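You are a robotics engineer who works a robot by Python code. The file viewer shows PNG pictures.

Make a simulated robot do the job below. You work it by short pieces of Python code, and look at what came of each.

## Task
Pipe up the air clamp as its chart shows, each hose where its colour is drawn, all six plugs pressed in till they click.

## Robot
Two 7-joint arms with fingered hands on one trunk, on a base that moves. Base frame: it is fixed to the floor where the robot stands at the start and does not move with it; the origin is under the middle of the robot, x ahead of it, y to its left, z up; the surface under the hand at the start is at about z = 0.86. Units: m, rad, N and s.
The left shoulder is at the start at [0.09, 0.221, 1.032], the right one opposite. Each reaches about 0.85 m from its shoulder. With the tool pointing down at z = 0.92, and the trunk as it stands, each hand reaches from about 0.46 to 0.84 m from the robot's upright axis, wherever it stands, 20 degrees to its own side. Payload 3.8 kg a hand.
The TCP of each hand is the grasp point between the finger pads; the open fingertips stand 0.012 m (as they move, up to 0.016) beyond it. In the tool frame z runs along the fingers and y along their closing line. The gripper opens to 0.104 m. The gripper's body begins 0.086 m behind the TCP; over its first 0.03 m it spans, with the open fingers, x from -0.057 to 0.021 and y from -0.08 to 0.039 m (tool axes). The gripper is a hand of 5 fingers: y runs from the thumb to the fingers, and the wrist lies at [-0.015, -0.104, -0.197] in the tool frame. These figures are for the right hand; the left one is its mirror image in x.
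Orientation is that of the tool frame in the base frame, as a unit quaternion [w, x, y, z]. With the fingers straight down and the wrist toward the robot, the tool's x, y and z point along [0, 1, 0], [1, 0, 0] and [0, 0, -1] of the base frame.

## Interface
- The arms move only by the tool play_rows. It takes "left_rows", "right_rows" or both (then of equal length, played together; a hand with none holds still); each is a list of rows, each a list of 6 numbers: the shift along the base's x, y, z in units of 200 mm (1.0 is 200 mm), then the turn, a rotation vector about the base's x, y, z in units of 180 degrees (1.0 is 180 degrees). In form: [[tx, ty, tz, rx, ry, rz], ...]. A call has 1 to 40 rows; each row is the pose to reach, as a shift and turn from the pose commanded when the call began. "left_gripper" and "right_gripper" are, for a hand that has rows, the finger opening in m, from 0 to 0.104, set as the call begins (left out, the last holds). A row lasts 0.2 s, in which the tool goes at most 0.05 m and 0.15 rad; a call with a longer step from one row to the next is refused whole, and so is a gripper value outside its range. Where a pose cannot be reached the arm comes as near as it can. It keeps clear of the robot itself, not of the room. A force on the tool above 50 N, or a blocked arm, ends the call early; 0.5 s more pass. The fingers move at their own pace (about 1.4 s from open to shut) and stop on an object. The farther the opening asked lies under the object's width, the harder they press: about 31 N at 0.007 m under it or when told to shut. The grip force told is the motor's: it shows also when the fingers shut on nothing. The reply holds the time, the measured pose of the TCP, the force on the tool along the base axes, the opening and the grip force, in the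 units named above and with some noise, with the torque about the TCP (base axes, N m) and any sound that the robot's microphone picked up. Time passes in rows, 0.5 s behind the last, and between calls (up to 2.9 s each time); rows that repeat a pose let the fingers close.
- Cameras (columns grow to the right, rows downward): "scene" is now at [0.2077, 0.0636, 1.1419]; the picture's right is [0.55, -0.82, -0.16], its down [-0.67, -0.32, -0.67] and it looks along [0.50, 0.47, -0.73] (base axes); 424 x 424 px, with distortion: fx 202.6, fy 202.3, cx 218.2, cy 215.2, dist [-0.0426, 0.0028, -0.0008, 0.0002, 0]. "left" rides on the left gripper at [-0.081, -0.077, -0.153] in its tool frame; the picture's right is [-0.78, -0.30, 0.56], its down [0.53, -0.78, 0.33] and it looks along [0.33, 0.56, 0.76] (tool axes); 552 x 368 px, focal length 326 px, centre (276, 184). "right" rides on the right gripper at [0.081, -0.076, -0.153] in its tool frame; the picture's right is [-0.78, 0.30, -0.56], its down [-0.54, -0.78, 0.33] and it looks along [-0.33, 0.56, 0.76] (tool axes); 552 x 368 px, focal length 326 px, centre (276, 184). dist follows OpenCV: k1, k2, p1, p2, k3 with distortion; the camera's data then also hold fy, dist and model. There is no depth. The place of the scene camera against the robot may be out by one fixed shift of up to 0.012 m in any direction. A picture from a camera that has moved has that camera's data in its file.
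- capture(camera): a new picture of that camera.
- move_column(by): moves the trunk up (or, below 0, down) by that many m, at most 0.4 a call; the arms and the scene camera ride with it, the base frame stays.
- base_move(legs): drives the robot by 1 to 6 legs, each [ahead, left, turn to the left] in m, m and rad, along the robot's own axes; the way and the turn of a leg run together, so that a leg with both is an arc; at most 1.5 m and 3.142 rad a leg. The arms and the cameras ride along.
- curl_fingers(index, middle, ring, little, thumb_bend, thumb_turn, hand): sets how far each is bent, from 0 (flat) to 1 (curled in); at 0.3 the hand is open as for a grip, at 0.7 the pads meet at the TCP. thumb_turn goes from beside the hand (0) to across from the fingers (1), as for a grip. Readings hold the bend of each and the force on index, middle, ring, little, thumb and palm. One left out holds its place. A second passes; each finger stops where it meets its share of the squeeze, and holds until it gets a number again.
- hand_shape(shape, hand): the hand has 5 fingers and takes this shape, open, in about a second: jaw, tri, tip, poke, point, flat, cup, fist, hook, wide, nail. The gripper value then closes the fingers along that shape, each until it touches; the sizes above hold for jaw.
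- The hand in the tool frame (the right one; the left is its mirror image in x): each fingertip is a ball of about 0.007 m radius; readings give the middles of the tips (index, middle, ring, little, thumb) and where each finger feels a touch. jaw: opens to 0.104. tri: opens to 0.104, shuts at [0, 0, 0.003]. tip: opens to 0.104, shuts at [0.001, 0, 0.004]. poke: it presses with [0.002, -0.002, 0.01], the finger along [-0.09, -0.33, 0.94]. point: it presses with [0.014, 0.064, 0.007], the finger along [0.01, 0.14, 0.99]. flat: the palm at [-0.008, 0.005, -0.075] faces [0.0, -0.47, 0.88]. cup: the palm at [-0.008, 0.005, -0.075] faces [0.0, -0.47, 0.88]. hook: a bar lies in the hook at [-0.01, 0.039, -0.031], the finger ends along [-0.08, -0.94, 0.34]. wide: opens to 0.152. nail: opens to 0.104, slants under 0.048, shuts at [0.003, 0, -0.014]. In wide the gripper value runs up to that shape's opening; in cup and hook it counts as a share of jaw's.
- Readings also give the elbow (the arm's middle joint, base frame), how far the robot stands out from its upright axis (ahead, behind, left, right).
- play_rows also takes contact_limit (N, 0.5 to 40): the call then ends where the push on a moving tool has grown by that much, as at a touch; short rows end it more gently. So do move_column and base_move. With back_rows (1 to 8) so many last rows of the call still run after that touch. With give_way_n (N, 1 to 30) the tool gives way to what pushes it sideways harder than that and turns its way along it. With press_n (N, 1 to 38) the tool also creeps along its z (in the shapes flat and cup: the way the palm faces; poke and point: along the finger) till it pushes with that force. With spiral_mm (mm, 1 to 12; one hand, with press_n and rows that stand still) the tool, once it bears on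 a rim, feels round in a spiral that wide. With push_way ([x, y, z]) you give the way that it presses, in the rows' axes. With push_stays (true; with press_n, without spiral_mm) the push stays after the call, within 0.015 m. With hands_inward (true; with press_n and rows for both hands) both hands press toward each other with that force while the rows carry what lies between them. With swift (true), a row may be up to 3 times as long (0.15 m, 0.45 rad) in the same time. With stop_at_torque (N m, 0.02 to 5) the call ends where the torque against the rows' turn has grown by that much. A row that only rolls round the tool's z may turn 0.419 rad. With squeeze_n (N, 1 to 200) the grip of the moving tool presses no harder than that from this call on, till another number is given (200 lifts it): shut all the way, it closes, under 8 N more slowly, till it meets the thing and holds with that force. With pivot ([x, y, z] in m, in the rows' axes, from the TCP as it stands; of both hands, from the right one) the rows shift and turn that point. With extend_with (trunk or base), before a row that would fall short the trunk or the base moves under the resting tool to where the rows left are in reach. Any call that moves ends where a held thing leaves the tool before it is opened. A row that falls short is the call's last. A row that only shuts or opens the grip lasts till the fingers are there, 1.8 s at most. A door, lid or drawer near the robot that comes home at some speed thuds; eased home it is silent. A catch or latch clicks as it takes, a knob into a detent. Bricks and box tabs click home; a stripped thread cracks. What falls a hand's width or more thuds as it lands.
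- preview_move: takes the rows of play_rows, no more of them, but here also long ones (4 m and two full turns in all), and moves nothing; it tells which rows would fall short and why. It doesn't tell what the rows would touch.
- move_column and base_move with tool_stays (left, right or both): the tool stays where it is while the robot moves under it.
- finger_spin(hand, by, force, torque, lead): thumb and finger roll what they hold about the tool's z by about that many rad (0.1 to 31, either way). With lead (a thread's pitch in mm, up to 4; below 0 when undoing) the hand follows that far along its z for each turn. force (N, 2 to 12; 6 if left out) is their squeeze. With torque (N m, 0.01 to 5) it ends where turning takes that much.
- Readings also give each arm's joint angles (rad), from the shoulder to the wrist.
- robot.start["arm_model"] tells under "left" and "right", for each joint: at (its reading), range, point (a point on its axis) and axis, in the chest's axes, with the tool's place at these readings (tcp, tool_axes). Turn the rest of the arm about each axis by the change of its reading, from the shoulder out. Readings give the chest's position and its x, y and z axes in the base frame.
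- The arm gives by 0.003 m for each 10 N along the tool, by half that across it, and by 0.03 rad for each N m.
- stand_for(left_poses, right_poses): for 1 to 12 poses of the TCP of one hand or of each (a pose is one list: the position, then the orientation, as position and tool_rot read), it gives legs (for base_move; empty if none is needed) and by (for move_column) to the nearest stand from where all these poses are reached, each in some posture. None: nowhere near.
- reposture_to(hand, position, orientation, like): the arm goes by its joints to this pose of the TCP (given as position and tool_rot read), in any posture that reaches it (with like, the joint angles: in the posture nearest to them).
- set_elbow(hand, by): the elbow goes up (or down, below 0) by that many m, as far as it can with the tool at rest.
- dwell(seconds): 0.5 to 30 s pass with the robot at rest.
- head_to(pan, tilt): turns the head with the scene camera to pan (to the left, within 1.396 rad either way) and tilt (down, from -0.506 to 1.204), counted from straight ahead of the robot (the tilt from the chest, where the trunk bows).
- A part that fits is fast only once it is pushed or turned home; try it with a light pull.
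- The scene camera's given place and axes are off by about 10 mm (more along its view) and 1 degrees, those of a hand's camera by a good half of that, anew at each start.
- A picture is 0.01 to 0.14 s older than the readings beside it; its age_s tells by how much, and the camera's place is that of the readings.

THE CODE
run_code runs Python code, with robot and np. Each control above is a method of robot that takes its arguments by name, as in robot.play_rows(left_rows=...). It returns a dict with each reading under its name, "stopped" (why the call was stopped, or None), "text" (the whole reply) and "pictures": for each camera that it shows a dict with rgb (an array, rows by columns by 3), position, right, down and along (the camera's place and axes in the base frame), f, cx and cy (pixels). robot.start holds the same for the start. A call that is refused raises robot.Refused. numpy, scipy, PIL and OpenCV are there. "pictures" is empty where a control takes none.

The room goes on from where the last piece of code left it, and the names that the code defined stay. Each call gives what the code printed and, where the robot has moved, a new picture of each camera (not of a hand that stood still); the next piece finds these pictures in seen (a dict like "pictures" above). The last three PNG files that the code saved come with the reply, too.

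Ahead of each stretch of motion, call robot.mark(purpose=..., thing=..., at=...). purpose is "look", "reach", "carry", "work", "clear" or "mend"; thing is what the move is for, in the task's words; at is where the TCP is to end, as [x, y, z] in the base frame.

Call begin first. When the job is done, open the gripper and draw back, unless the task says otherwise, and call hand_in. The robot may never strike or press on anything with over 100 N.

Request:
begin()

```text
The code runs in /workdir/runs/start0.
clock: 0.0
left_position: [0.3822, 0.4587, 1.1745]
left_tool_rot: [0.0, 0.707, 0.707, 0.0]
left_contact_force: [-1.0, 0.0, -0.8]
left_torque: [0.02, 0.03, -0.01]
left_opening: 0.1037
left_grasp_force: 0.1
left_shape: jaw
left_bend: [0.3, 0.3, 0.3, 0.3, 0.3, 0.97]
left_finger forces: [0.0, 0.0, 0.0, 0.1, 0.1, 0.0]
left_fingertips: [[-0.0066, 0.0582, 0.0038], [0.0104, 0.0589, 0.0044], [0.0287, 0.0597, -0.0004], [0.0427, 0.0568, -0.0192], [0.0004, -0.0588, 0.0021]]
left_joint angles: [0.597, 1.733, 0.668, 1.662, 1.763, -1.88, 0.199]
left_elbow: [0.0925, 0.5043, 1.1013]
right_position: [0.4817, 0.0413, 1.2038]
right_tool_rot: [0.0, 0.707, 0.707, -0.001]
right_contact_force: [0.3, 0.2, 0.0]
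right_torque: [-0.01, -0.02, 0.02]
right_opening: 0.1038
right_grasp_force: 0.0
right_shape: jaw
right_bend: [0.3, 0.3, 0.3, 0.3, 0.3, 0.97]
right_finger forces: [0.1, 0.1, 0.1, 0.1, 0.0, 0.1]
right_fingertips: [[0.0064, 0.0571, 0.0029], [-0.011, 0.0594, 0.004], [-0.0284, 0.0582, 0.0002], [-0.0433, 0.0574, -0.019], [0.0001, -0.0588, 0.0023]]
right_joint angles: [2.426, 0.122, -1.089, 1.304, -1.784, 2.002, -2.026]
right_elbow: [0.3301, -0.2305, 1.2025]
trunk travel left (down, up): [-0.125, 0.331]
robot x, y, heading: [0.0004, 0.0016, 0.004]
stands out: [0.557, 0.316, 0.567, 0.306]
chest position: [0.052, 0.0004, 1.0436]
chest axes: [[0.9593, 0.0, -0.2825], [0.0, 1.0, -0.0001], [0.2825, 0.0001, 0.9593]]
head pan, tilt: [0.607, 0.59]
at 0 s; pictures: scene, right, left
```

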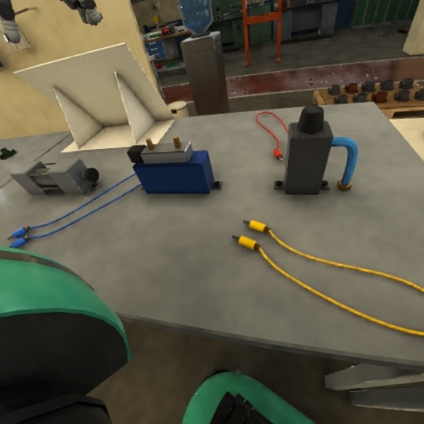

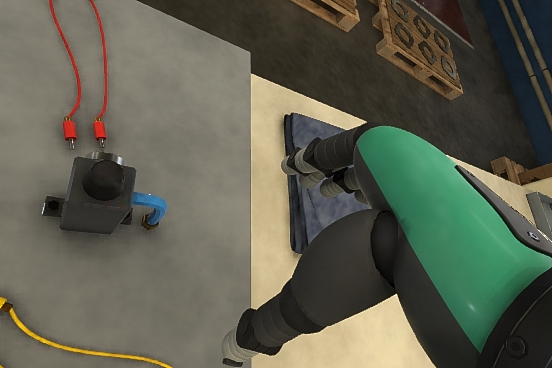

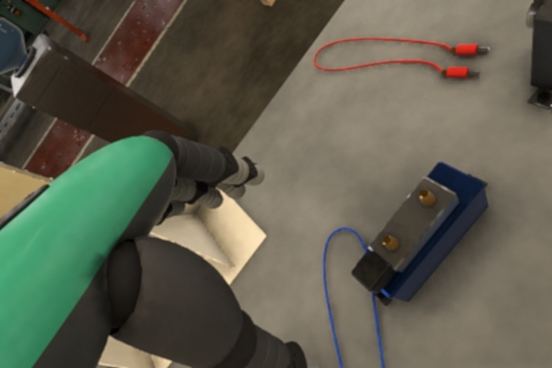

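```python
import numpy as np, cv2
from PIL import Image
print(robot.start.keys())
for k,p in robot.start['pictures'].items():
    print(k,{a:(b if a!='rgb' else b.shape) for a,b in p.items()})
def save(p,name,s=3,box=None):
    im=p['rgb'] if isinstance(p,dict) else p
    if box is not None: im=im[box[1]:box[3],box[0]:box[2]]
    Image.fromarray(im).resize((im.shape[1]*s,im.shape[0]*s),Image.BICUBIC).save(name)
P0=robot.start['pictures']
save(P0['scene'],'s.png',3);save(P0['left'],'l.png',2);save(P0['right'],'r.png',2)
print(robot.start['arm_model'])
print(robot.start['text'])
```

```text
dict_keys(['stopped', 'text', 'clock', 'left_position', 'left_tool_rot', 'left_contact_force', 'left_torque', 'left_opening', 'left_grasp_force', 'left_shape', 'left_bend', 'left_finger forces', 'left_fingertips', 'left_joint angles', 'left_elbow', 'right_position', 'right_tool_rot', 'right_contact_force', 'right_torque', 'right_opening', 'right_grasp_force', 'right_shape', 'right_bend', 'right_finger forces', 'right_fingertips', 'right_joint angles', 'right_elbow', 'trunk travel left (down, up)', 'robot x, y, heading', 'stands out', 'chest position', 'chest axes', 'head pan, tilt', 'pictures', 'arm_model'])
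scene {'position': array([0.2077, 0.0636, 1.1419]), 'right': array([ 0.5469, -0.8216, -0.161 ]), 'down': array([-0.6728, -0.3169, -0.6685]), 'along': array([ 0.4982,  0.4739, -0.7261]), 'f': 202.6, 'cx': 218.2, 'cy': 215.2, 'fy': 202.3, 'dist': array([-0.0426,  0.0028, -0.0008,  0.0002,  0.    ]), 'model': 'radial', 'age_s': 0.047, 'rgb': (424, 424, 3)}
right {'position': array([0.4045, 0.1221, 1.3562]), 'right': array([ 0.2958, -0.7758,  0.5573]), 'down': array([-0.7768, -0.5349, -0.3324]), 'along': array([ 0.5559, -0.3346, -0.7609]), 'f': 325.8, 'cx': 276.0, 'cy': 184.0, 'age_s': 0.037, 'rgb': (368, 552, 3)}
left {'position': array([0.3057, 0.3782, 1.3254]), 'right': array([-0.2946, -0.7768, -0.5566]), 'down': array([-0.7769,  0.5339, -0.3338]), 'along': array([ 0.5565,  0.3341, -0.7608]), 'f': 325.8, 'cx': 276.0, 'cy': 184.0, 'age_s': 0.035, 'rgb': (368, 552, 3)}
{'left': {'at': [0.59743, 1.73346, 0.66759, 1.66086, 1.76226, -1.87989, 0.19932], 'range': [[-1.15192, 2.96706], [-0.40143, 2.56563], [-2.56563, 2.56563], [0.03491, 2.51327], [-2.86234, 2.86234], [-2.00713, 2.00713], [-3.00197, 3.00197]], 'point': [[0.0396, 0.1519, 0.0002], [0.0396, 0.221, 0.0002], [0.0317, 0.3074, 0.012], [0.022, 0.5061, 0.0674], [0.053, 0.5151, 0.1715], [0.1226, 0.473, 0.3792], [0.1668, 0.473, 0.3464]], 'axis': [[0.0, -1.0, -0.0001], [0.8267, 0.0, 0.5627], [0.0912, -0.9868, -0.134], [0.9478, 0.1273, -0.2922], [-0.3124, 0.1888, -0.931], [-0.1182, -0.9802, -0.1591], [-0.8029, 0.0001, 0.5961]], 'slides': [False, False, False, False, False, False, False], 'tcp': [0.2785, 0.458, 0.2195], 'tool_axes': [[0.0001, 1.0, 0.0001], [0.9593, -0.0002, 0.2825], [0.2825, 0.0001, -0.9593]]}, 'right': {'at': [2.42618, 0.12252, -1.08839, 1.30428, -1.78442, 2.00242, -2.02563], 'range': [[-1.15192, 2.96706], [-0.40143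, 2.56563], [-2.56563, 2.56563], [0.03491, 2.51327], [-2.86234, 2.86234], [-2.00713, 2.00713], [-3.00197, 3.00197]], 'point': [[0.0397, -0.1522, 0.0002], [0.0397, -0.2212, 0.0002], [0.0967, -0.232, 0.0658], [0.2214, -0.231, 0.2304], [0.2319, -0.1557, 0.3086], [0.21, 0.0263, 0.4357], [0.2542, 0.0263, 0.4029]], 'axis': [[0.0, -1.0, -0.0001], [0.755, 0.0001, -0.6557], [0.6508, -0.1223, 0.7493], [-0.706, -0.4606, 0.538], [-0.0981, 0.8159, 0.5699], [-0.5358, 0.4393, -0.7211], [0.8028, 0.0003, -0.5963]], 'slides': [False, False, False, False, False, False, False], 'tcp': [0.3659, 0.0414, 0.2759], 'tool_axes': [[-0.0002, 1.0, 0.0002], [0.9593, 0.0002, 0.2823], [0.2823, 0.0002, -0.9593]]}}
clock: 0.0
left_position: [0.3822, 0.4587, 1.1745]
left_tool_rot: [0.0, 0.707, 0.707, 0.0]
left_contact_force: [-1.0, 0.0, -0.8]
left_torque: [0.02, 0.03, -0.01]
left_opening: 0.1037
left_grasp_force: 0.1
left_shape: jaw
left_bend: [0.3, 0.3, 0.3, 0.3, 0.3, 0.97]
left_finger forces: [0.0, 0.0, 0.0, 0.1, 0.1, 0.0]
left_fingertips: [[-0.0066, 0.0582, 0.0038], [0.0104, 0.0589, 0.0044], [0.0287, 0.0597, -0.0004], [0.0427, 0.0568, -0.0192], [0.0004, -0.0588, 0.0021]]
left_joint angles: [0.597, 1.733, 0.668, 1.662, 1.763, -1.88, 0.199]
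left_elbow: [0.0925, 0.5043, 1.1013]
right_position: [0.4817, 0.0413, 1.2038]
right_tool_rot: [0.0, 0.707, 0.707, -0.001]
right_contact_force: [0.3, 0.2, 0.0]
right_torque: [-0.01, -0.02, 0.02]
right_opening: 0.1038
right_grasp_force: 0.0
right_shape: jaw
right_bend: [0.3, 0.3, 0.3, 0.3, 0.3, 0.97]
right_finger forces: [0.1, 0.1, 0.1, 0.1, 0.0, 0.1]
right_fingertips: [[0.0064, 0.0571, 0.0029], [-0.011, 0.0594, 0.004], [-0.0284, 0.0582, 0.0002], [-0.0433, 0.0574, -0.019], [0.0001, -0.0588, 0.0023]]
right_joint angles: [2.426, 0.122, -1.089, 1.304, -1.784, 2.002, -2.026]
right_elbow: [0.3301, -0.2305, 1.2025]
trunk travel left (down, up): [-0.125, 0.331]
robot x, y, heading: [0.0004, 0.0016, 0.004]
stands out: [0.557, 0.316, 0.567, 0.306]
chest position: [0.052, 0.0004, 1.0436]
chest axes: [[0.9593, 0.0, -0.2825], [0.0, 1.0, -0.0001], [0.2825, 0.0001, 0.9593]]
head pan, tilt: [0.607, 0.59]
at 0 s; pictures: s.png, l.png, r.png
```

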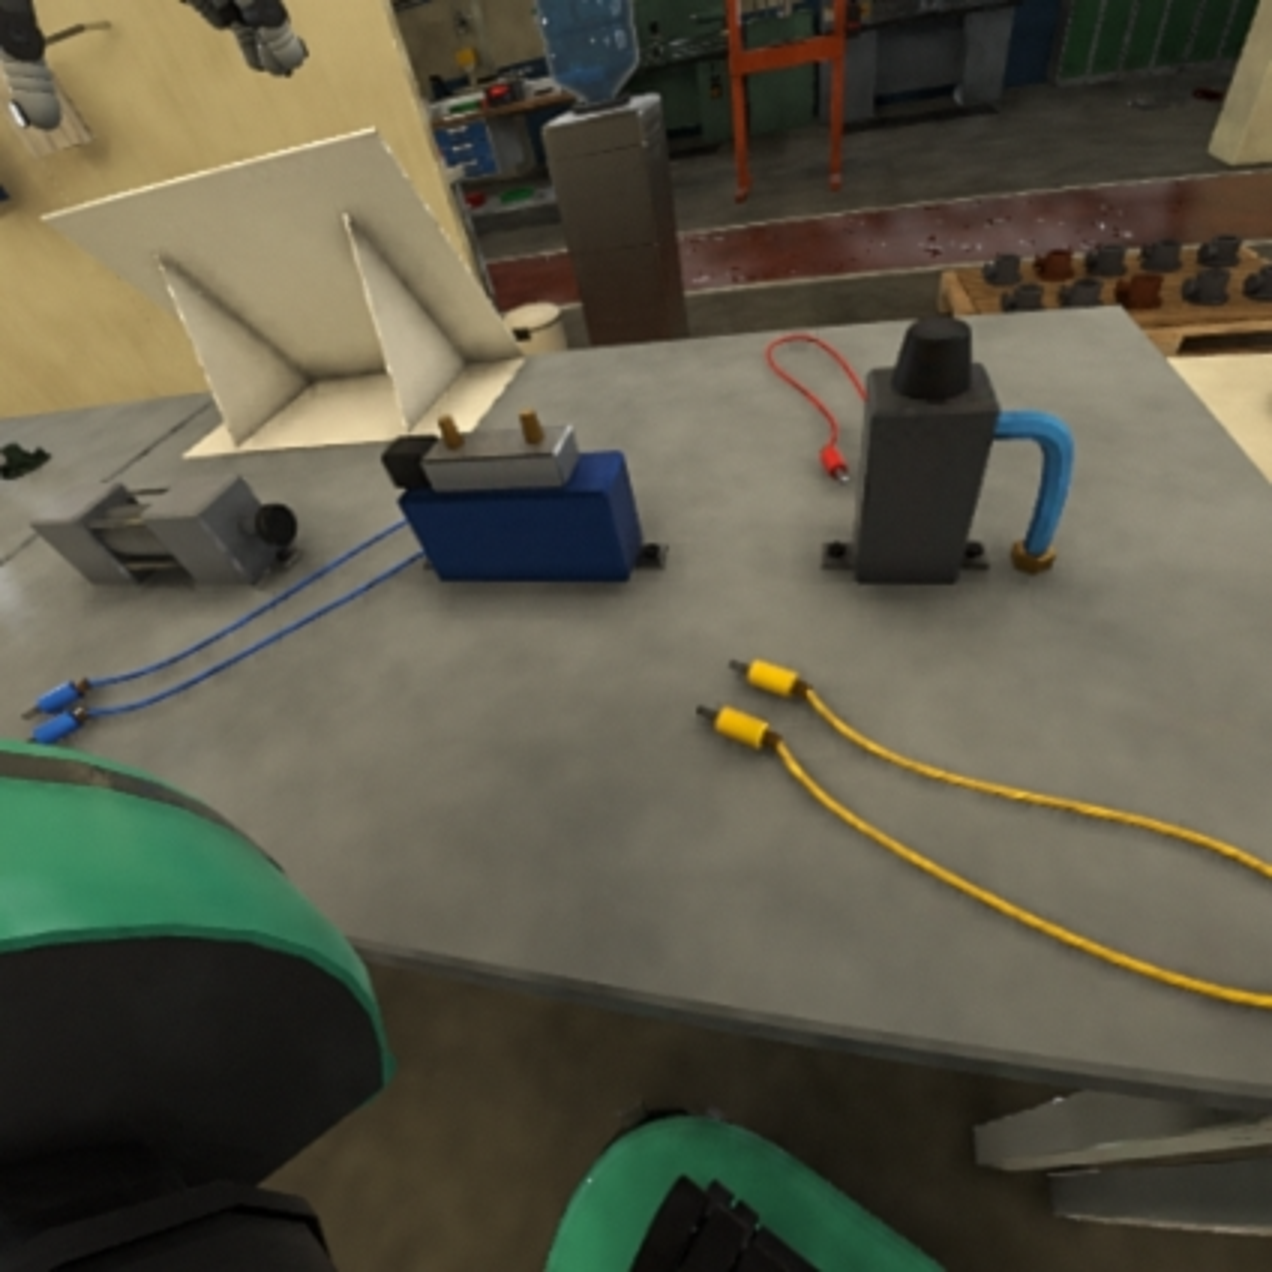

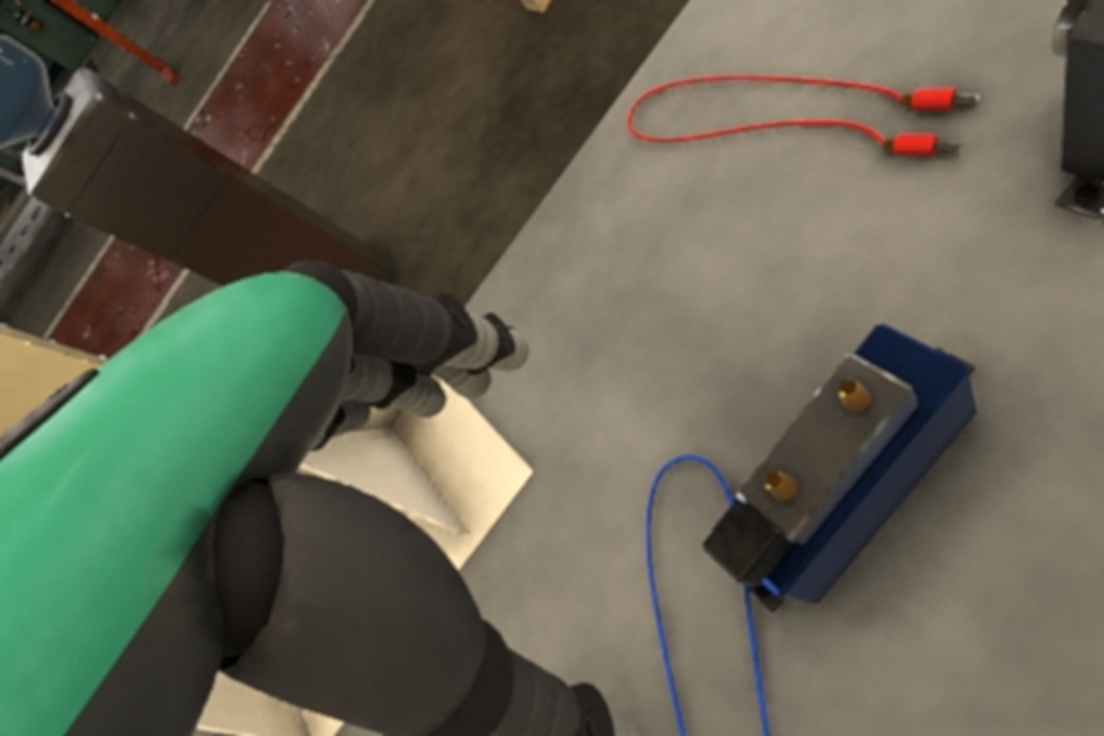

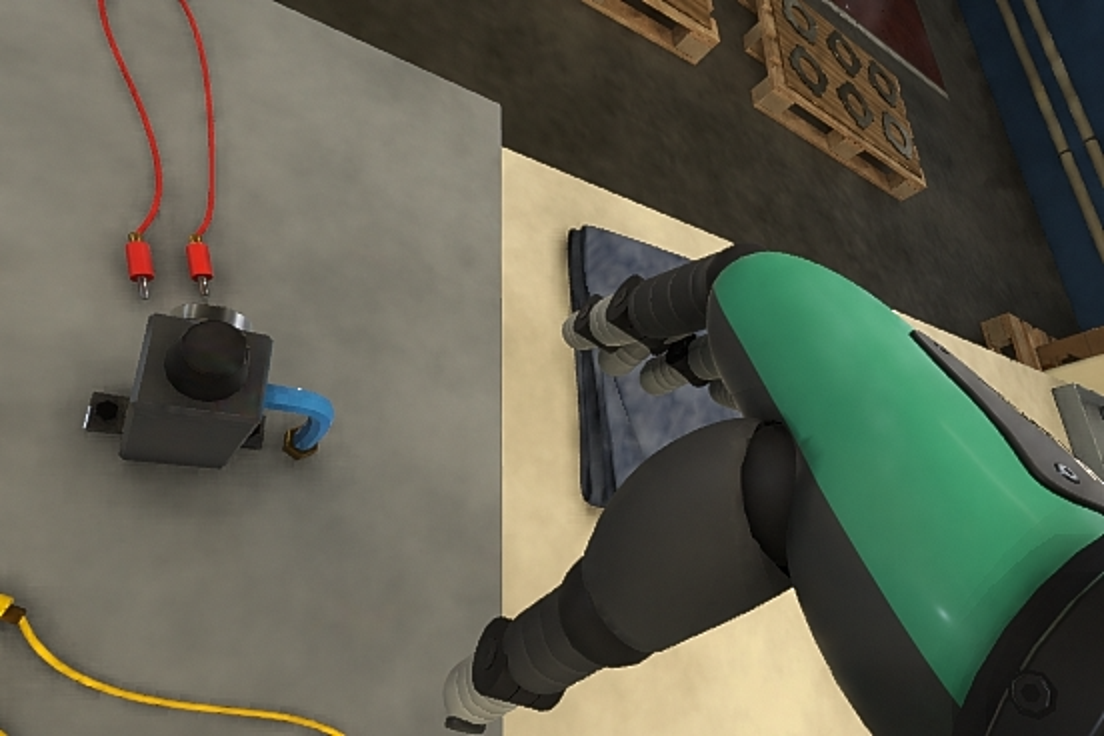

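```python
def ray(p,u,v):
    if 'dist' in p and p.get('dist') is not None and np.any(p['dist']):
        K=np.array([[p['f'],0,p['cx']],[0,p.get('fy',p['f']),p['cy']],[0,0,1]])
        x,y=cv2.undistortPoints(np.array([[[u,v]]],float),K,np.array(p['dist'],float))[0,0]
    else:
        x,y=(u-p['cx'])/p['f'],(v-p['cy'])/p['f']
    d=x*np.array(p['right'])+y*np.array(p['down'])+np.array(p['along'])
    return np.array(p['position']),d/np.linalg.norm(d)
def onz(p,u,v,z=0.86):
    o,d=ray(p,u,v); return o+d*(z-o[2])/d[2]
def proj(p,X):
    X=np.atleast_2d(X)-np.array(p['position'])
    c=np.stack([X@np.array(p['right']),X@np.array(p['down']),X@np.array(p['along'])],1)
    K=np.array([[p['f'],0,p['cx']],[0,p.get('fy',p['f']),p['cy']],[0,0,1]])
    D=np.array(p['dist'],float) if p.get('dist') is not None else np.zeros(5)
    return cv2.projectPoints(c,np.zeros(3),np.zeros(3),K,D)[0][:,0]
def tri(*obs):
    A=np.zeros((3,3));b=np.zeros(3);rs=[]
    for p,u,v in obs:
        o,d=ray(p,u,v);M=np.eye(3)-np.outer(d,d);A+=M;b+=M@o;rs.append((o,M))
    X=np.linalg.solve(A,b)
    return X,[float(np.linalg.norm(M@(X-o))) for o,M in rs]
np.set_printoptions(precision=4,suppress=True)
S=P0['scene']
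for n,(u,v) in dict(far_r=(1120,307),far_l=(0,418),far_mid=(700,340),right=(1270,480),near_l=(360,940),near_r=(1270,1075),chartA=(187,457),chartB=(523,360),valveL=(440,580),valveR=(628,580),regL=(858,582),regR=(955,582),cylL=(90,583),cylR=(250,583),y1=(770,680),y2=(742,728),b1=(60,695),r1=(833,460),seam1=(215,400),seam2=(0,560)).items():
    print(n,onz(S,u/3,v/3))
R=P0['right'];L=P0['left']
print(onz(R,250,52),onz(R,250,367),onz(R,137,0))
print(tri((S,833/3,460/3),(R,70,130),(L,457,72)))
```

```text
far_r [1.0056 0.066  0.86  ]
far_l [0.3504 1.6244 0.86  ]
far_mid [0.8317 0.4692 0.86  ]
right [ 0.7148 -0.0593  0.86  ]
near_l [0.177  0.2722 0.86  ]
near_r [ 0.3238 -0.0681  0.86  ]
chartA [0.4125 0.9621 0.86  ]
chartB [0.7355 0.6716 0.86  ]
valveL [0.3859 0.4418 0.86  ]
valveR [0.4461 0.3008 0.86  ]
regL [0.5067 0.1553 0.86  ]
regR [0.5304 0.1008 0.86  ]
cylL [0.2312 0.7979 0.86  ]
cylR [0.3095 0.6128 0.86  ]
y1 [0.4078 0.1699 0.86  ]
y2 [0.3706 0.1684 0.86  ]
b1 [0.1538 0.6493 0.86  ]
r1 [0.6381 0.2267 0.86  ]
seam1 [0.5264 1.1108 0.86  ]
seam2 [0.1928 0.9851 0.86  ]
[1.0311 0.0807 0.86  ] [ 0.4525 -0.1646  0.86  ] [0.9359 0.3047 0.86  ]
(array([0.6403, 0.2351, 0.8525]), [0.008002088545982644, 0.003390896899895218, 0.007072245240126281])
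at 0 s; pictures: none, as the robot has not moved
```

```python
robot.mark(purpose="look",thing="way round the bench to the chart",at=[0.4817,0.0413,1.2038])
r=robot.head_to(pan=-0.85,tilt=0.35)
print(r['text'])
S1=robot.capture(camera='scene')['pictures']['scene']
save(S1,'s.png',3)
```

```text
clock: 2.0
left_position: [0.3821, 0.4588, 1.1745]
left_tool_rot: [0.0, 0.707, 0.707, 0.0]
left_contact_force: [-0.3, 0.3, 0.8]
left_torque: [0.02, 0.0, 0.0]
left_opening: 0.1037
left_grasp_force: 0.0
left_shape: jaw
left_bend: [0.3, 0.3, 0.3, 0.3, 0.3, 0.97]
left_finger forces: [0.0, 0.0, 0.0, 0.0, 0.0, 0.0]
left_fingertips: [[-0.0066, 0.0582, 0.0038], [0.0104, 0.0589, 0.0044], [0.0287, 0.0597, -0.0004], [0.0427, 0.0568, -0.0192], [0.0004, -0.0588, 0.0021]]
left_joint angles: [0.597, 1.733, 0.668, 1.662, 1.763, -1.88, 0.199]
left_elbow: [0.0925, 0.5043, 1.1013]
right_position: [0.4817, 0.0413, 1.2039]
right_tool_rot: [0.0, 0.707, 0.707, -0.001]
right_contact_force: [-0.1, 0.3, -1.2]
right_torque: [0.0, 0.01, 0.0]
right_opening: 0.1038
right_grasp_force: 0.0
right_shape: jaw
right_bend: [0.3, 0.3, 0.3, 0.3, 0.3, 0.97]
right_finger forces: [0.1, 0.1, 0.0, 0.0, 0.1, 0.0]
right_fingertips: [[0.0064, 0.0571, 0.0029], [-0.011, 0.0594, 0.004], [-0.0284, 0.0582, 0.0002], [-0.0433, 0.0574, -0.019], [0.0001, -0.0588, 0.0023]]
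right_joint angles: [2.426, 0.122, -1.089, 1.304, -1.784, 2.002, -2.026]
right_elbow: [0.3301, -0.2305, 1.2025]
trunk travel left (down, up): [-0.125, 0.331]
robot x, y, heading: [0.0004, 0.0016, 0.004]
stands out: [0.557, 0.316, 0.567, 0.306]
chest position: [0.052, 0.0004, 1.0436]
chest axes: [[0.9593, 0.0, -0.2825], [0.0, 1.0, -0.0001], [0.2825, 0.0001, 0.9593]]
head pan, tilt: [-0.85, 0.349]
at 2 s; pictures: scene, s.png
```

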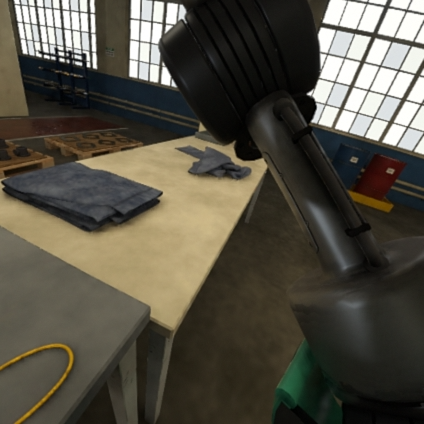

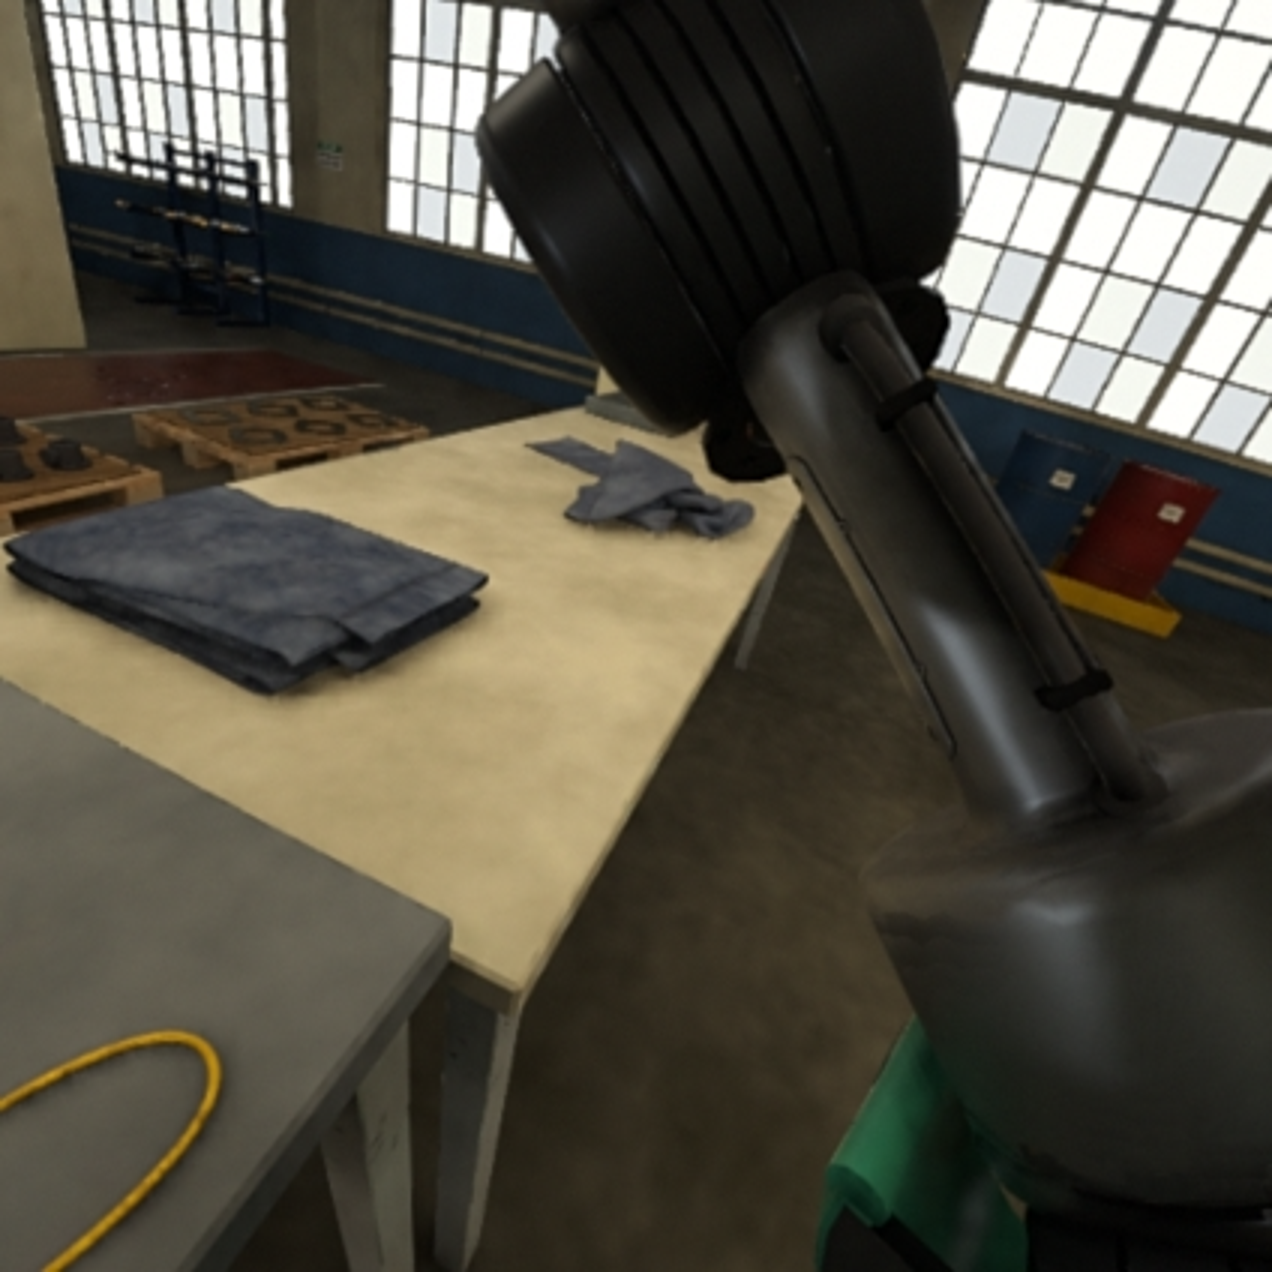

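```python
print({a:b for a,b in S1.items() if a!='rgb'})
for z in (0.86,0.82,0.78):
  print(z,[onz(S1,u/3,v/3,z)[:2] for u,v in [(448,918),(520,988),(802,500),(585,407),(230,484)]])
for n,(u,v) in dict(leg=(742,668),pal1=(240,480),pal2=(430,445),pal3=(160,510),barrel=(1165,637),wall=(1270,635),pillar=(85,345),wall2=(570,405)).items(): print(n,onz(S1,u/3,v/3,0)[:2])
robot.mark(purpose="look",thing="way round the bench to the chart",at=[0.4817,0.0413,1.2038])
r=robot.head_to(pan=1.39,tilt=0.25)
S2=robot.capture(camera='scene')['pictures']['scene']
save(S2,'s.png',3)
```

```text
{'position': array([ 0.2029, -0.0889,  1.1722]), 'right': array([-0.721 , -0.6596,  0.2124]), 'down': array([-0.482 ,  0.2572, -0.8375]), 'along': array([ 0.4978, -0.7063, -0.5034]), 'f': 202.6, 'cx': 218.2, 'cy': 215.2, 'fy': 202.3, 'dist': array([-0.0426,  0.0028, -0.0008,  0.0002,  0.    ]), 'model': 'radial', 'age_s': 0.019}
0.86 [array([ 0.3745, -0.2067]), array([ 0.3189, -0.2129]), array([ 0.7504, -1.2493]), array([ 1.4284, -1.2515]), array([ 1.0394, -0.3111])]
0.82 [array([ 0.3965, -0.2218]), array([ 0.3338, -0.2288]), array([ 0.8206, -1.398 ]), array([ 1.5854, -1.4004]), array([ 1.1466, -0.3396])]
0.78 [array([ 0.4185, -0.2369]), array([ 0.3486, -0.2447]), array([ 0.8907, -1.5467]), array([ 1.7424, -1.5494]), array([ 1.2538, -0.3681])]
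leg [ 1.0783 -1.9311]
pal1 [ 3.3862 -0.9786]
pal2 [ 3.7898 -2.1991]
pal3 [ 3.1116 -0.5959]
barrel [-0.2522 -4.966 ]
wall [-0.9386 -6.3444]
pillar [ 6.3583 -0.8924]
wall2 [ 4.8647 -4.3101]
at 4 s; pictures: scene, s.png
```

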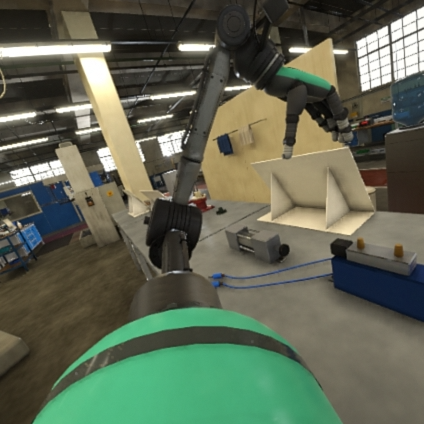

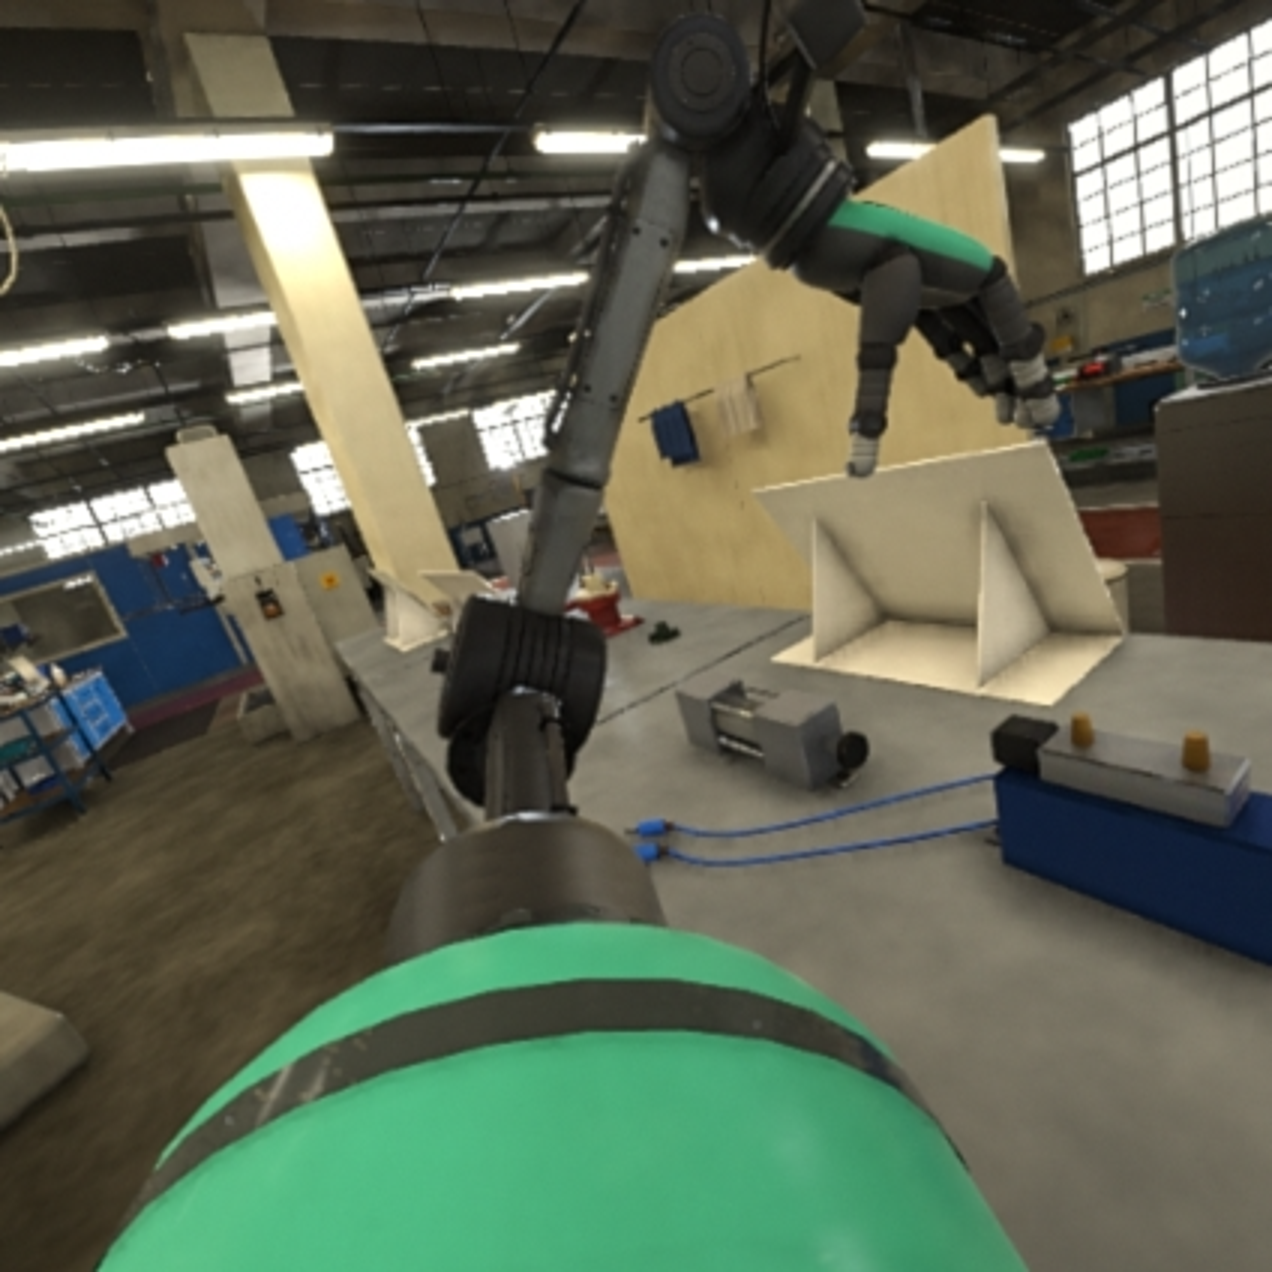

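```python
a=np.radians(23.0); N=np.array([np.cos(a),np.sin(a),0]); T=np.array([-np.sin(a),np.cos(a),0]); Z=np.array([0,0,1.])
def nt(X): X=np.array(X,float); return np.array([X[0]*N[0]+X[1]*N[1],X[0]*T[0]+X[1]*T[1]]+([X[2]] if len(X)>2 else []))
def W(n,t,z=0): return n*N+t*T+z*Z
for n,(u,v) in dict(block=(88,1055),block2=(0,1130),mach=(300,742),cart=(80,815)).items(): print(n,nt(onz(S2,u/3,v/3,0)))
print('benchend',nt(onz(S2,335/3,645/3,0.86)))
for n,(u,v) in dict(leg=(742,668),pal1=(240,480),pal2=(430,445),pal3=(160,510),barrel=(1165,637),wall=(1270,635),pillar=(85,345),wall2=(570,405),leg0=(470,1268)).items(): print(n,nt(onz(S1,u/3,v/3,0)))
print([nt(onz(S1,u/3,v/3,.8)) for u,v in [(520,988),(802,500),(585,407),(230,484)]])
print('cooler',nt(onz(L,392/2,275/2,0)), 'pallet',nt(onz(R,700/2,62/2,0)),nt(onz(R,905/2,198/2,0)),nt(onz(R,1040/2,368/2,0)))
print('corner',nt(onz(R,250,52)),nt(onz(S1,448/3,918/3)))
save(S1,'s.png',8,box=(170,100,290,230))
```

```text
block [-0.8973  2.372   0.    ]
block2 [-1.09    2.2293  0.    ]
mach [-0.1357  5.1072  0.    ]
cart [-1.687   5.7717  0.    ]
benchend [0.2813 2.8092 0.86  ]
leg [ 0.238  -2.1989  0.    ]
pal1 [ 2.7346 -2.2238  0.    ]
pal2 [ 2.6292 -3.5051  0.    ]
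pal3 [ 2.6314 -1.7643  0.    ]
barrel [-2.1725 -4.4727  0.    ]
wall [-3.3429 -5.4733  0.    ]
pillar [ 5.5041 -3.3058  0.    ]
wall2 [ 2.7938 -5.8683  0.    ]
leg0 [ 0.2362 -0.3834  0.    ]
[array([ 0.2216, -0.3513,  0.8   ]), array([ 0.2123, -1.6896,  0.8   ]), array([ 0.9554, -2.0078,  0.8   ]), array([ 0.9665, -0.7946,  0.8   ])]
cooler [2.3977 0.5136 0.    ] pallet [ 2.7112 -1.818   0.    ] [ 2.6254 -3.4171  0.    ] [ 1.8329 -4.5723  0.    ]
corner [ 0.9807 -0.3286  0.86  ] [ 0.264  -0.3366  0.86  ]
at 4 s; pictures: s.png
```

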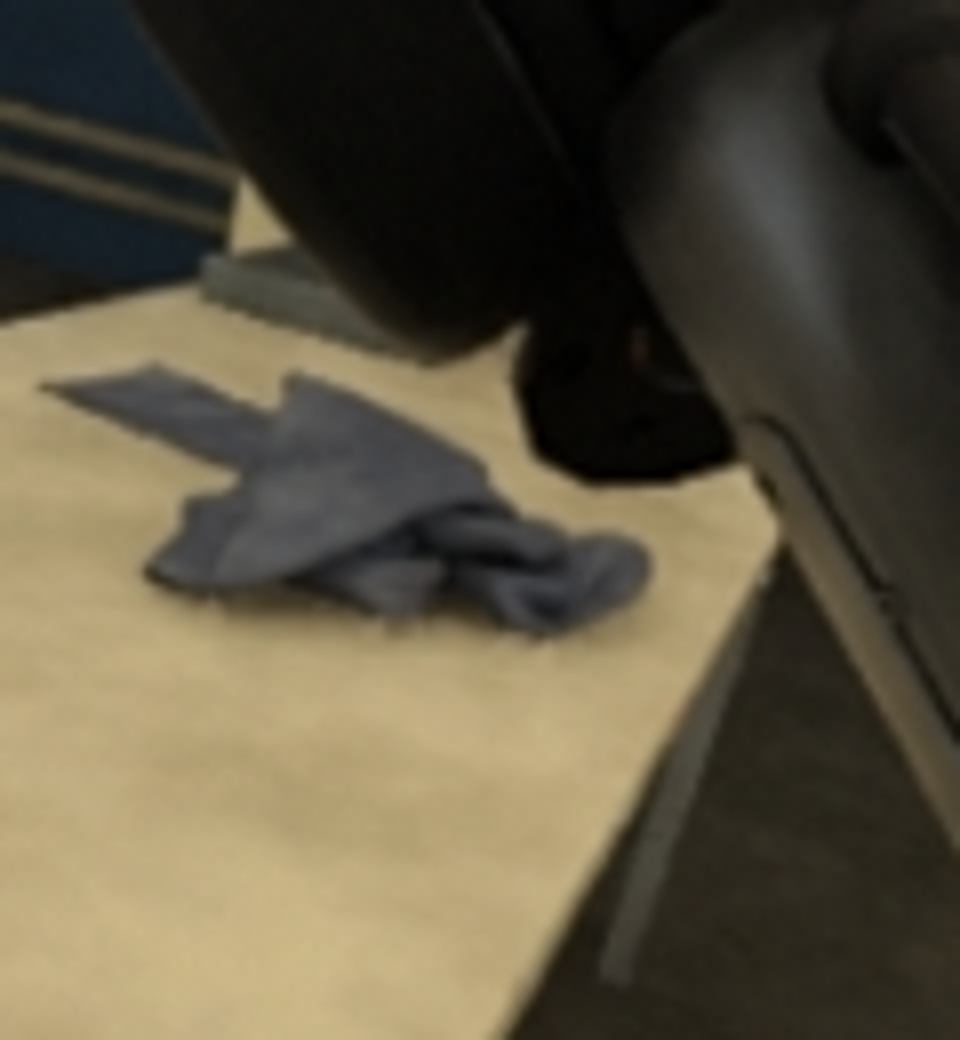

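```python
def leg(A,B):
    d=np.array(B[:2])-np.array(A[:2]); th=(B[2]-A[2]+np.pi)%(2*np.pi)-np.pi
    c,s=np.cos(A[2]),np.sin(A[2]); b=np.array([c*d[0]+s*d[1],-s*d[0]+c*d[1]])
    if abs(th)>1e-4:
        V=np.array([[np.sin(th),-(1-np.cos(th))],[1-np.cos(th),np.sin(th)]])/th
        b=np.linalg.solve(V,b)
    return [float(b[0]),float(b[1]),float(th)]
def pose_nt(n,t,hdeg): p=W(n,t); return [p[0],p[1],a+np.radians(hdeg)]
def legs_to(cur,ps):
    out=[]
    for p in ps: out.append(leg(cur,p)); cur=p
    return out
def show(r,keys=('stopped','robot x, y, heading','left_position','right_position')):
    for k in keys: print(k,r.get(k))
cur=r['robot x, y, heading']
ps=[pose_nt(-0.28,-0.12,-23),pose_nt(-0.55,-0.85,-90),pose_nt(-0.55,-2.1,-90)]
lg=legs_to(cur,ps);print(lg)
robot.mark(purpose="reach",thing="front of the air clamp bench",at=list(W(-0.5,-2.58,1.2)))
robot.head_to(pan=0.55,tilt=0.25)
r=robot.base_move(legs=lg)
print(r['text']); print(nt(r['robot x, y, heading'][:2]),ps[-1])
S3=robot.capture(camera='scene')['pictures']['scene']
save(S3,'s.png',3)
```

```text
[[-0.21169627247318104, -0.2210424958570492, -0.0040000000000000036], [0.48699005226870945, -0.6653283130137492, -1.1693705988362009], [1.25, 1.6653345369377348e-16, 0.0]]
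clock: 22.5
left_position: [0.88, -2.349, 1.1747]
left_tool_rot: [-0.001, 0.98, 0.2, 0.0]
left_contact_force: [0.0, 0.0, 0.3]
left_torque: [-0.02, 0.02, 0.02]
left_opening: 0.1037
left_grasp_force: 0.0
left_shape: jaw
left_bend: [0.3, 0.3, 0.3, 0.3, 0.3, 0.97]
left_finger forces: [0.1, 0.1, 0.0, 0.0, 0.1, 0.0]
left_fingertips: [[-0.0066, 0.0582, 0.0038], [0.0104, 0.0589, 0.0044], [0.0287, 0.0597, -0.0004], [0.0427, 0.0568, -0.0192], [0.0004, -0.0588, 0.0021]]
left_joint angles: [0.597, 1.735, 0.667, 1.66, 1.763, -1.88, 0.199]
left_elbow: [0.809, -2.0646, 1.1015]
right_position: [0.5362, -2.6051, 1.2025]
right_tool_rot: [-0.001, 0.98, 0.199, 0.0]
right_contact_force: [0.1, -0.6, 0.2]
right_torque: [0.01, 0.01, -0.02]
right_opening: 0.1038
right_grasp_force: 0.2
right_shape: jaw
right_bend: [0.3, 0.3, 0.3, 0.3, 0.3, 0.97]
right_finger forces: [0.0, 0.1, 0.0, 0.0, 0.0, 0.0]
right_fingertips: [[0.0064, 0.0571, 0.0029], [-0.011, 0.0594, 0.004], [-0.0284, 0.0582, 0.0002], [-0.0433, 0.0574, -0.019], [0.0001, -0.0588, 0.0023]]
right_joint angles: [2.426, 0.122, -1.089, 1.304, -1.784, 2.002, -2.026]
right_elbow: [0.2255, -2.574, 1.2023]
trunk travel left (down, up): [-0.125, 0.331]
robot x, y, heading: [0.3109, -2.1761, -1.168]
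stands out: [0.559, 0.346, 0.567, 0.338]
chest position: [0.3294, -2.2275, 1.0427]
chest axes: [[0.3765, -0.8819, -0.2837], [0.9197, 0.3926, -0.0001], [0.1115, -0.2609, 0.9589]]
head pan, tilt: [0.55, 0.25]
cut short: leg 2
[-0.5641 -2.1246] [np.float64(0.31425770042863277), np.float64(-2.1479623129192253), np.float64(-1.1693705988362009)]
at 22 s; pictures: scene, right, left, s.png
```

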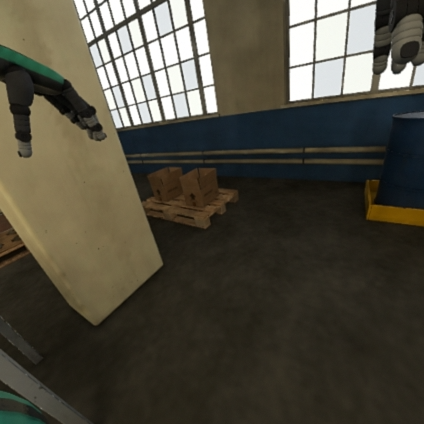

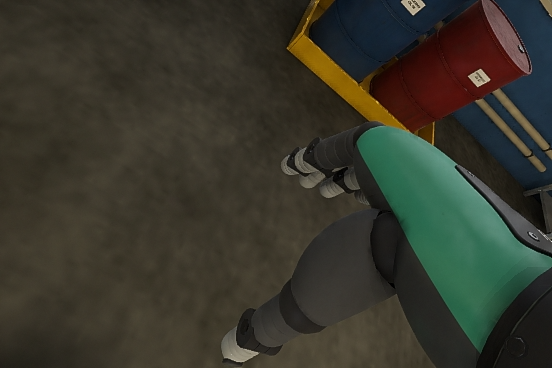

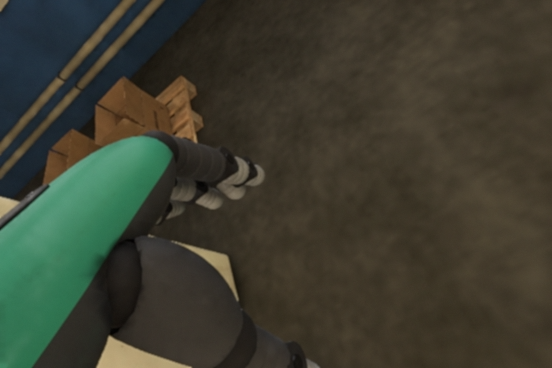

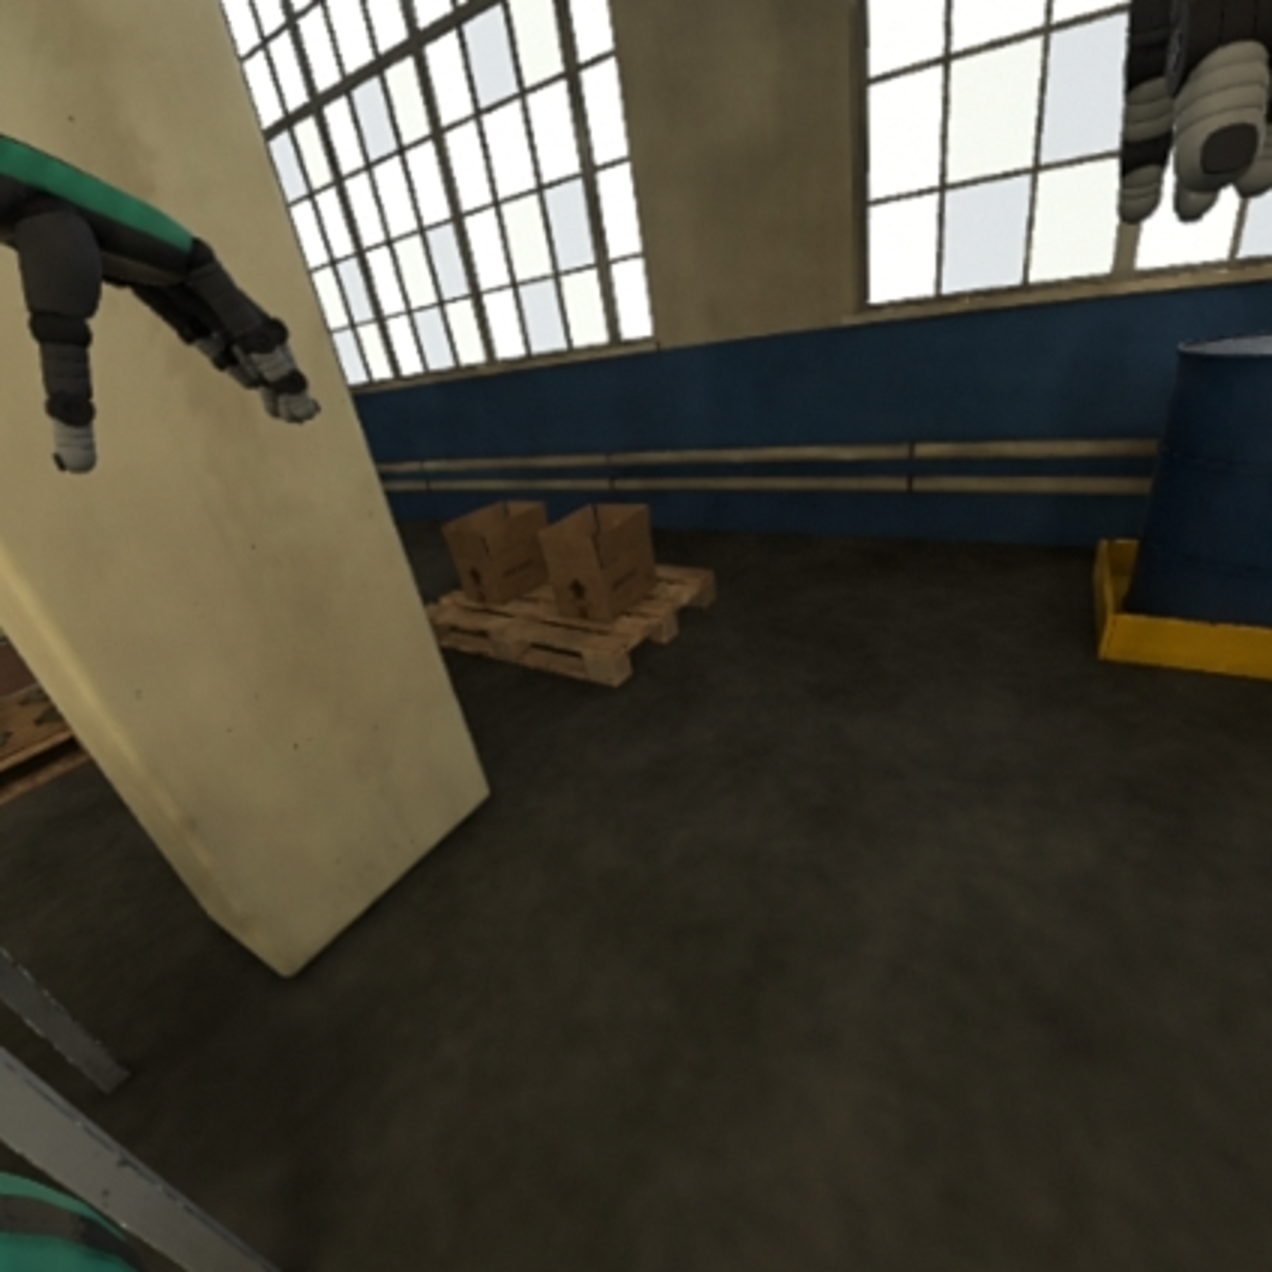

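```python
for n,(u,v) in dict(p1=(288,978),p2=(490,793),p3=(208,912),pal1=(620,686),pal2=(715,605),pal3=(440,648),palA=(0,805),palB=(90,758),bar=(1100,660),bar2=(1270,678),wall=(900,540),leg=(112,1093)).items(): print(n,nt(onz(S3,u/3,v/3,0)))
L3=seen['left'];R3=seen['right']
print(nt(onz(R3,287,48,0.15)),nt(onz(L3,228,255,0)),nt(onz(L3,203,128,0)))
print(r['stopped'], r.get('cut short'))
```

```text
p1 [ 0.798 -2.544  0.   ]
p2 [ 0.7894 -3.2106  0.    ]
p3 [ 1.2051 -2.5474  0.    ]
pal1 [ 0.7316 -3.8481  0.    ]
pal2 [ 0.6814 -4.563   0.    ]
pal3 [ 1.7494 -3.8621  0.    ]
palA [ 2.6056 -2.3907  0.    ]
palB [ 2.5902 -2.6946  0.    ]
bar [-0.7665 -4.4711  0.    ]
bar2 [-1.2025 -4.4843  0.    ]
wall [ 0.0647 -5.485   0.    ]
leg [ 0.9055 -2.2043  0.    ]
[-0.7115 -4.3008  0.15  ] [ 0.8082 -3.1848  0.    ] [ 0.7656 -4.1529  0.    ]
None leg 2
at 22 s; pictures: none, as the robot has not moved
```

```python
save(L3,'l.png',5,box=(0,0,280,200))
save(S3,'s.png',8,box=(110,130,270,280))
save(L,'l0.png',4,box=(0,0,300,368))
```

```text
at 22 s; pictures: l.png, s.png, l0.png
```

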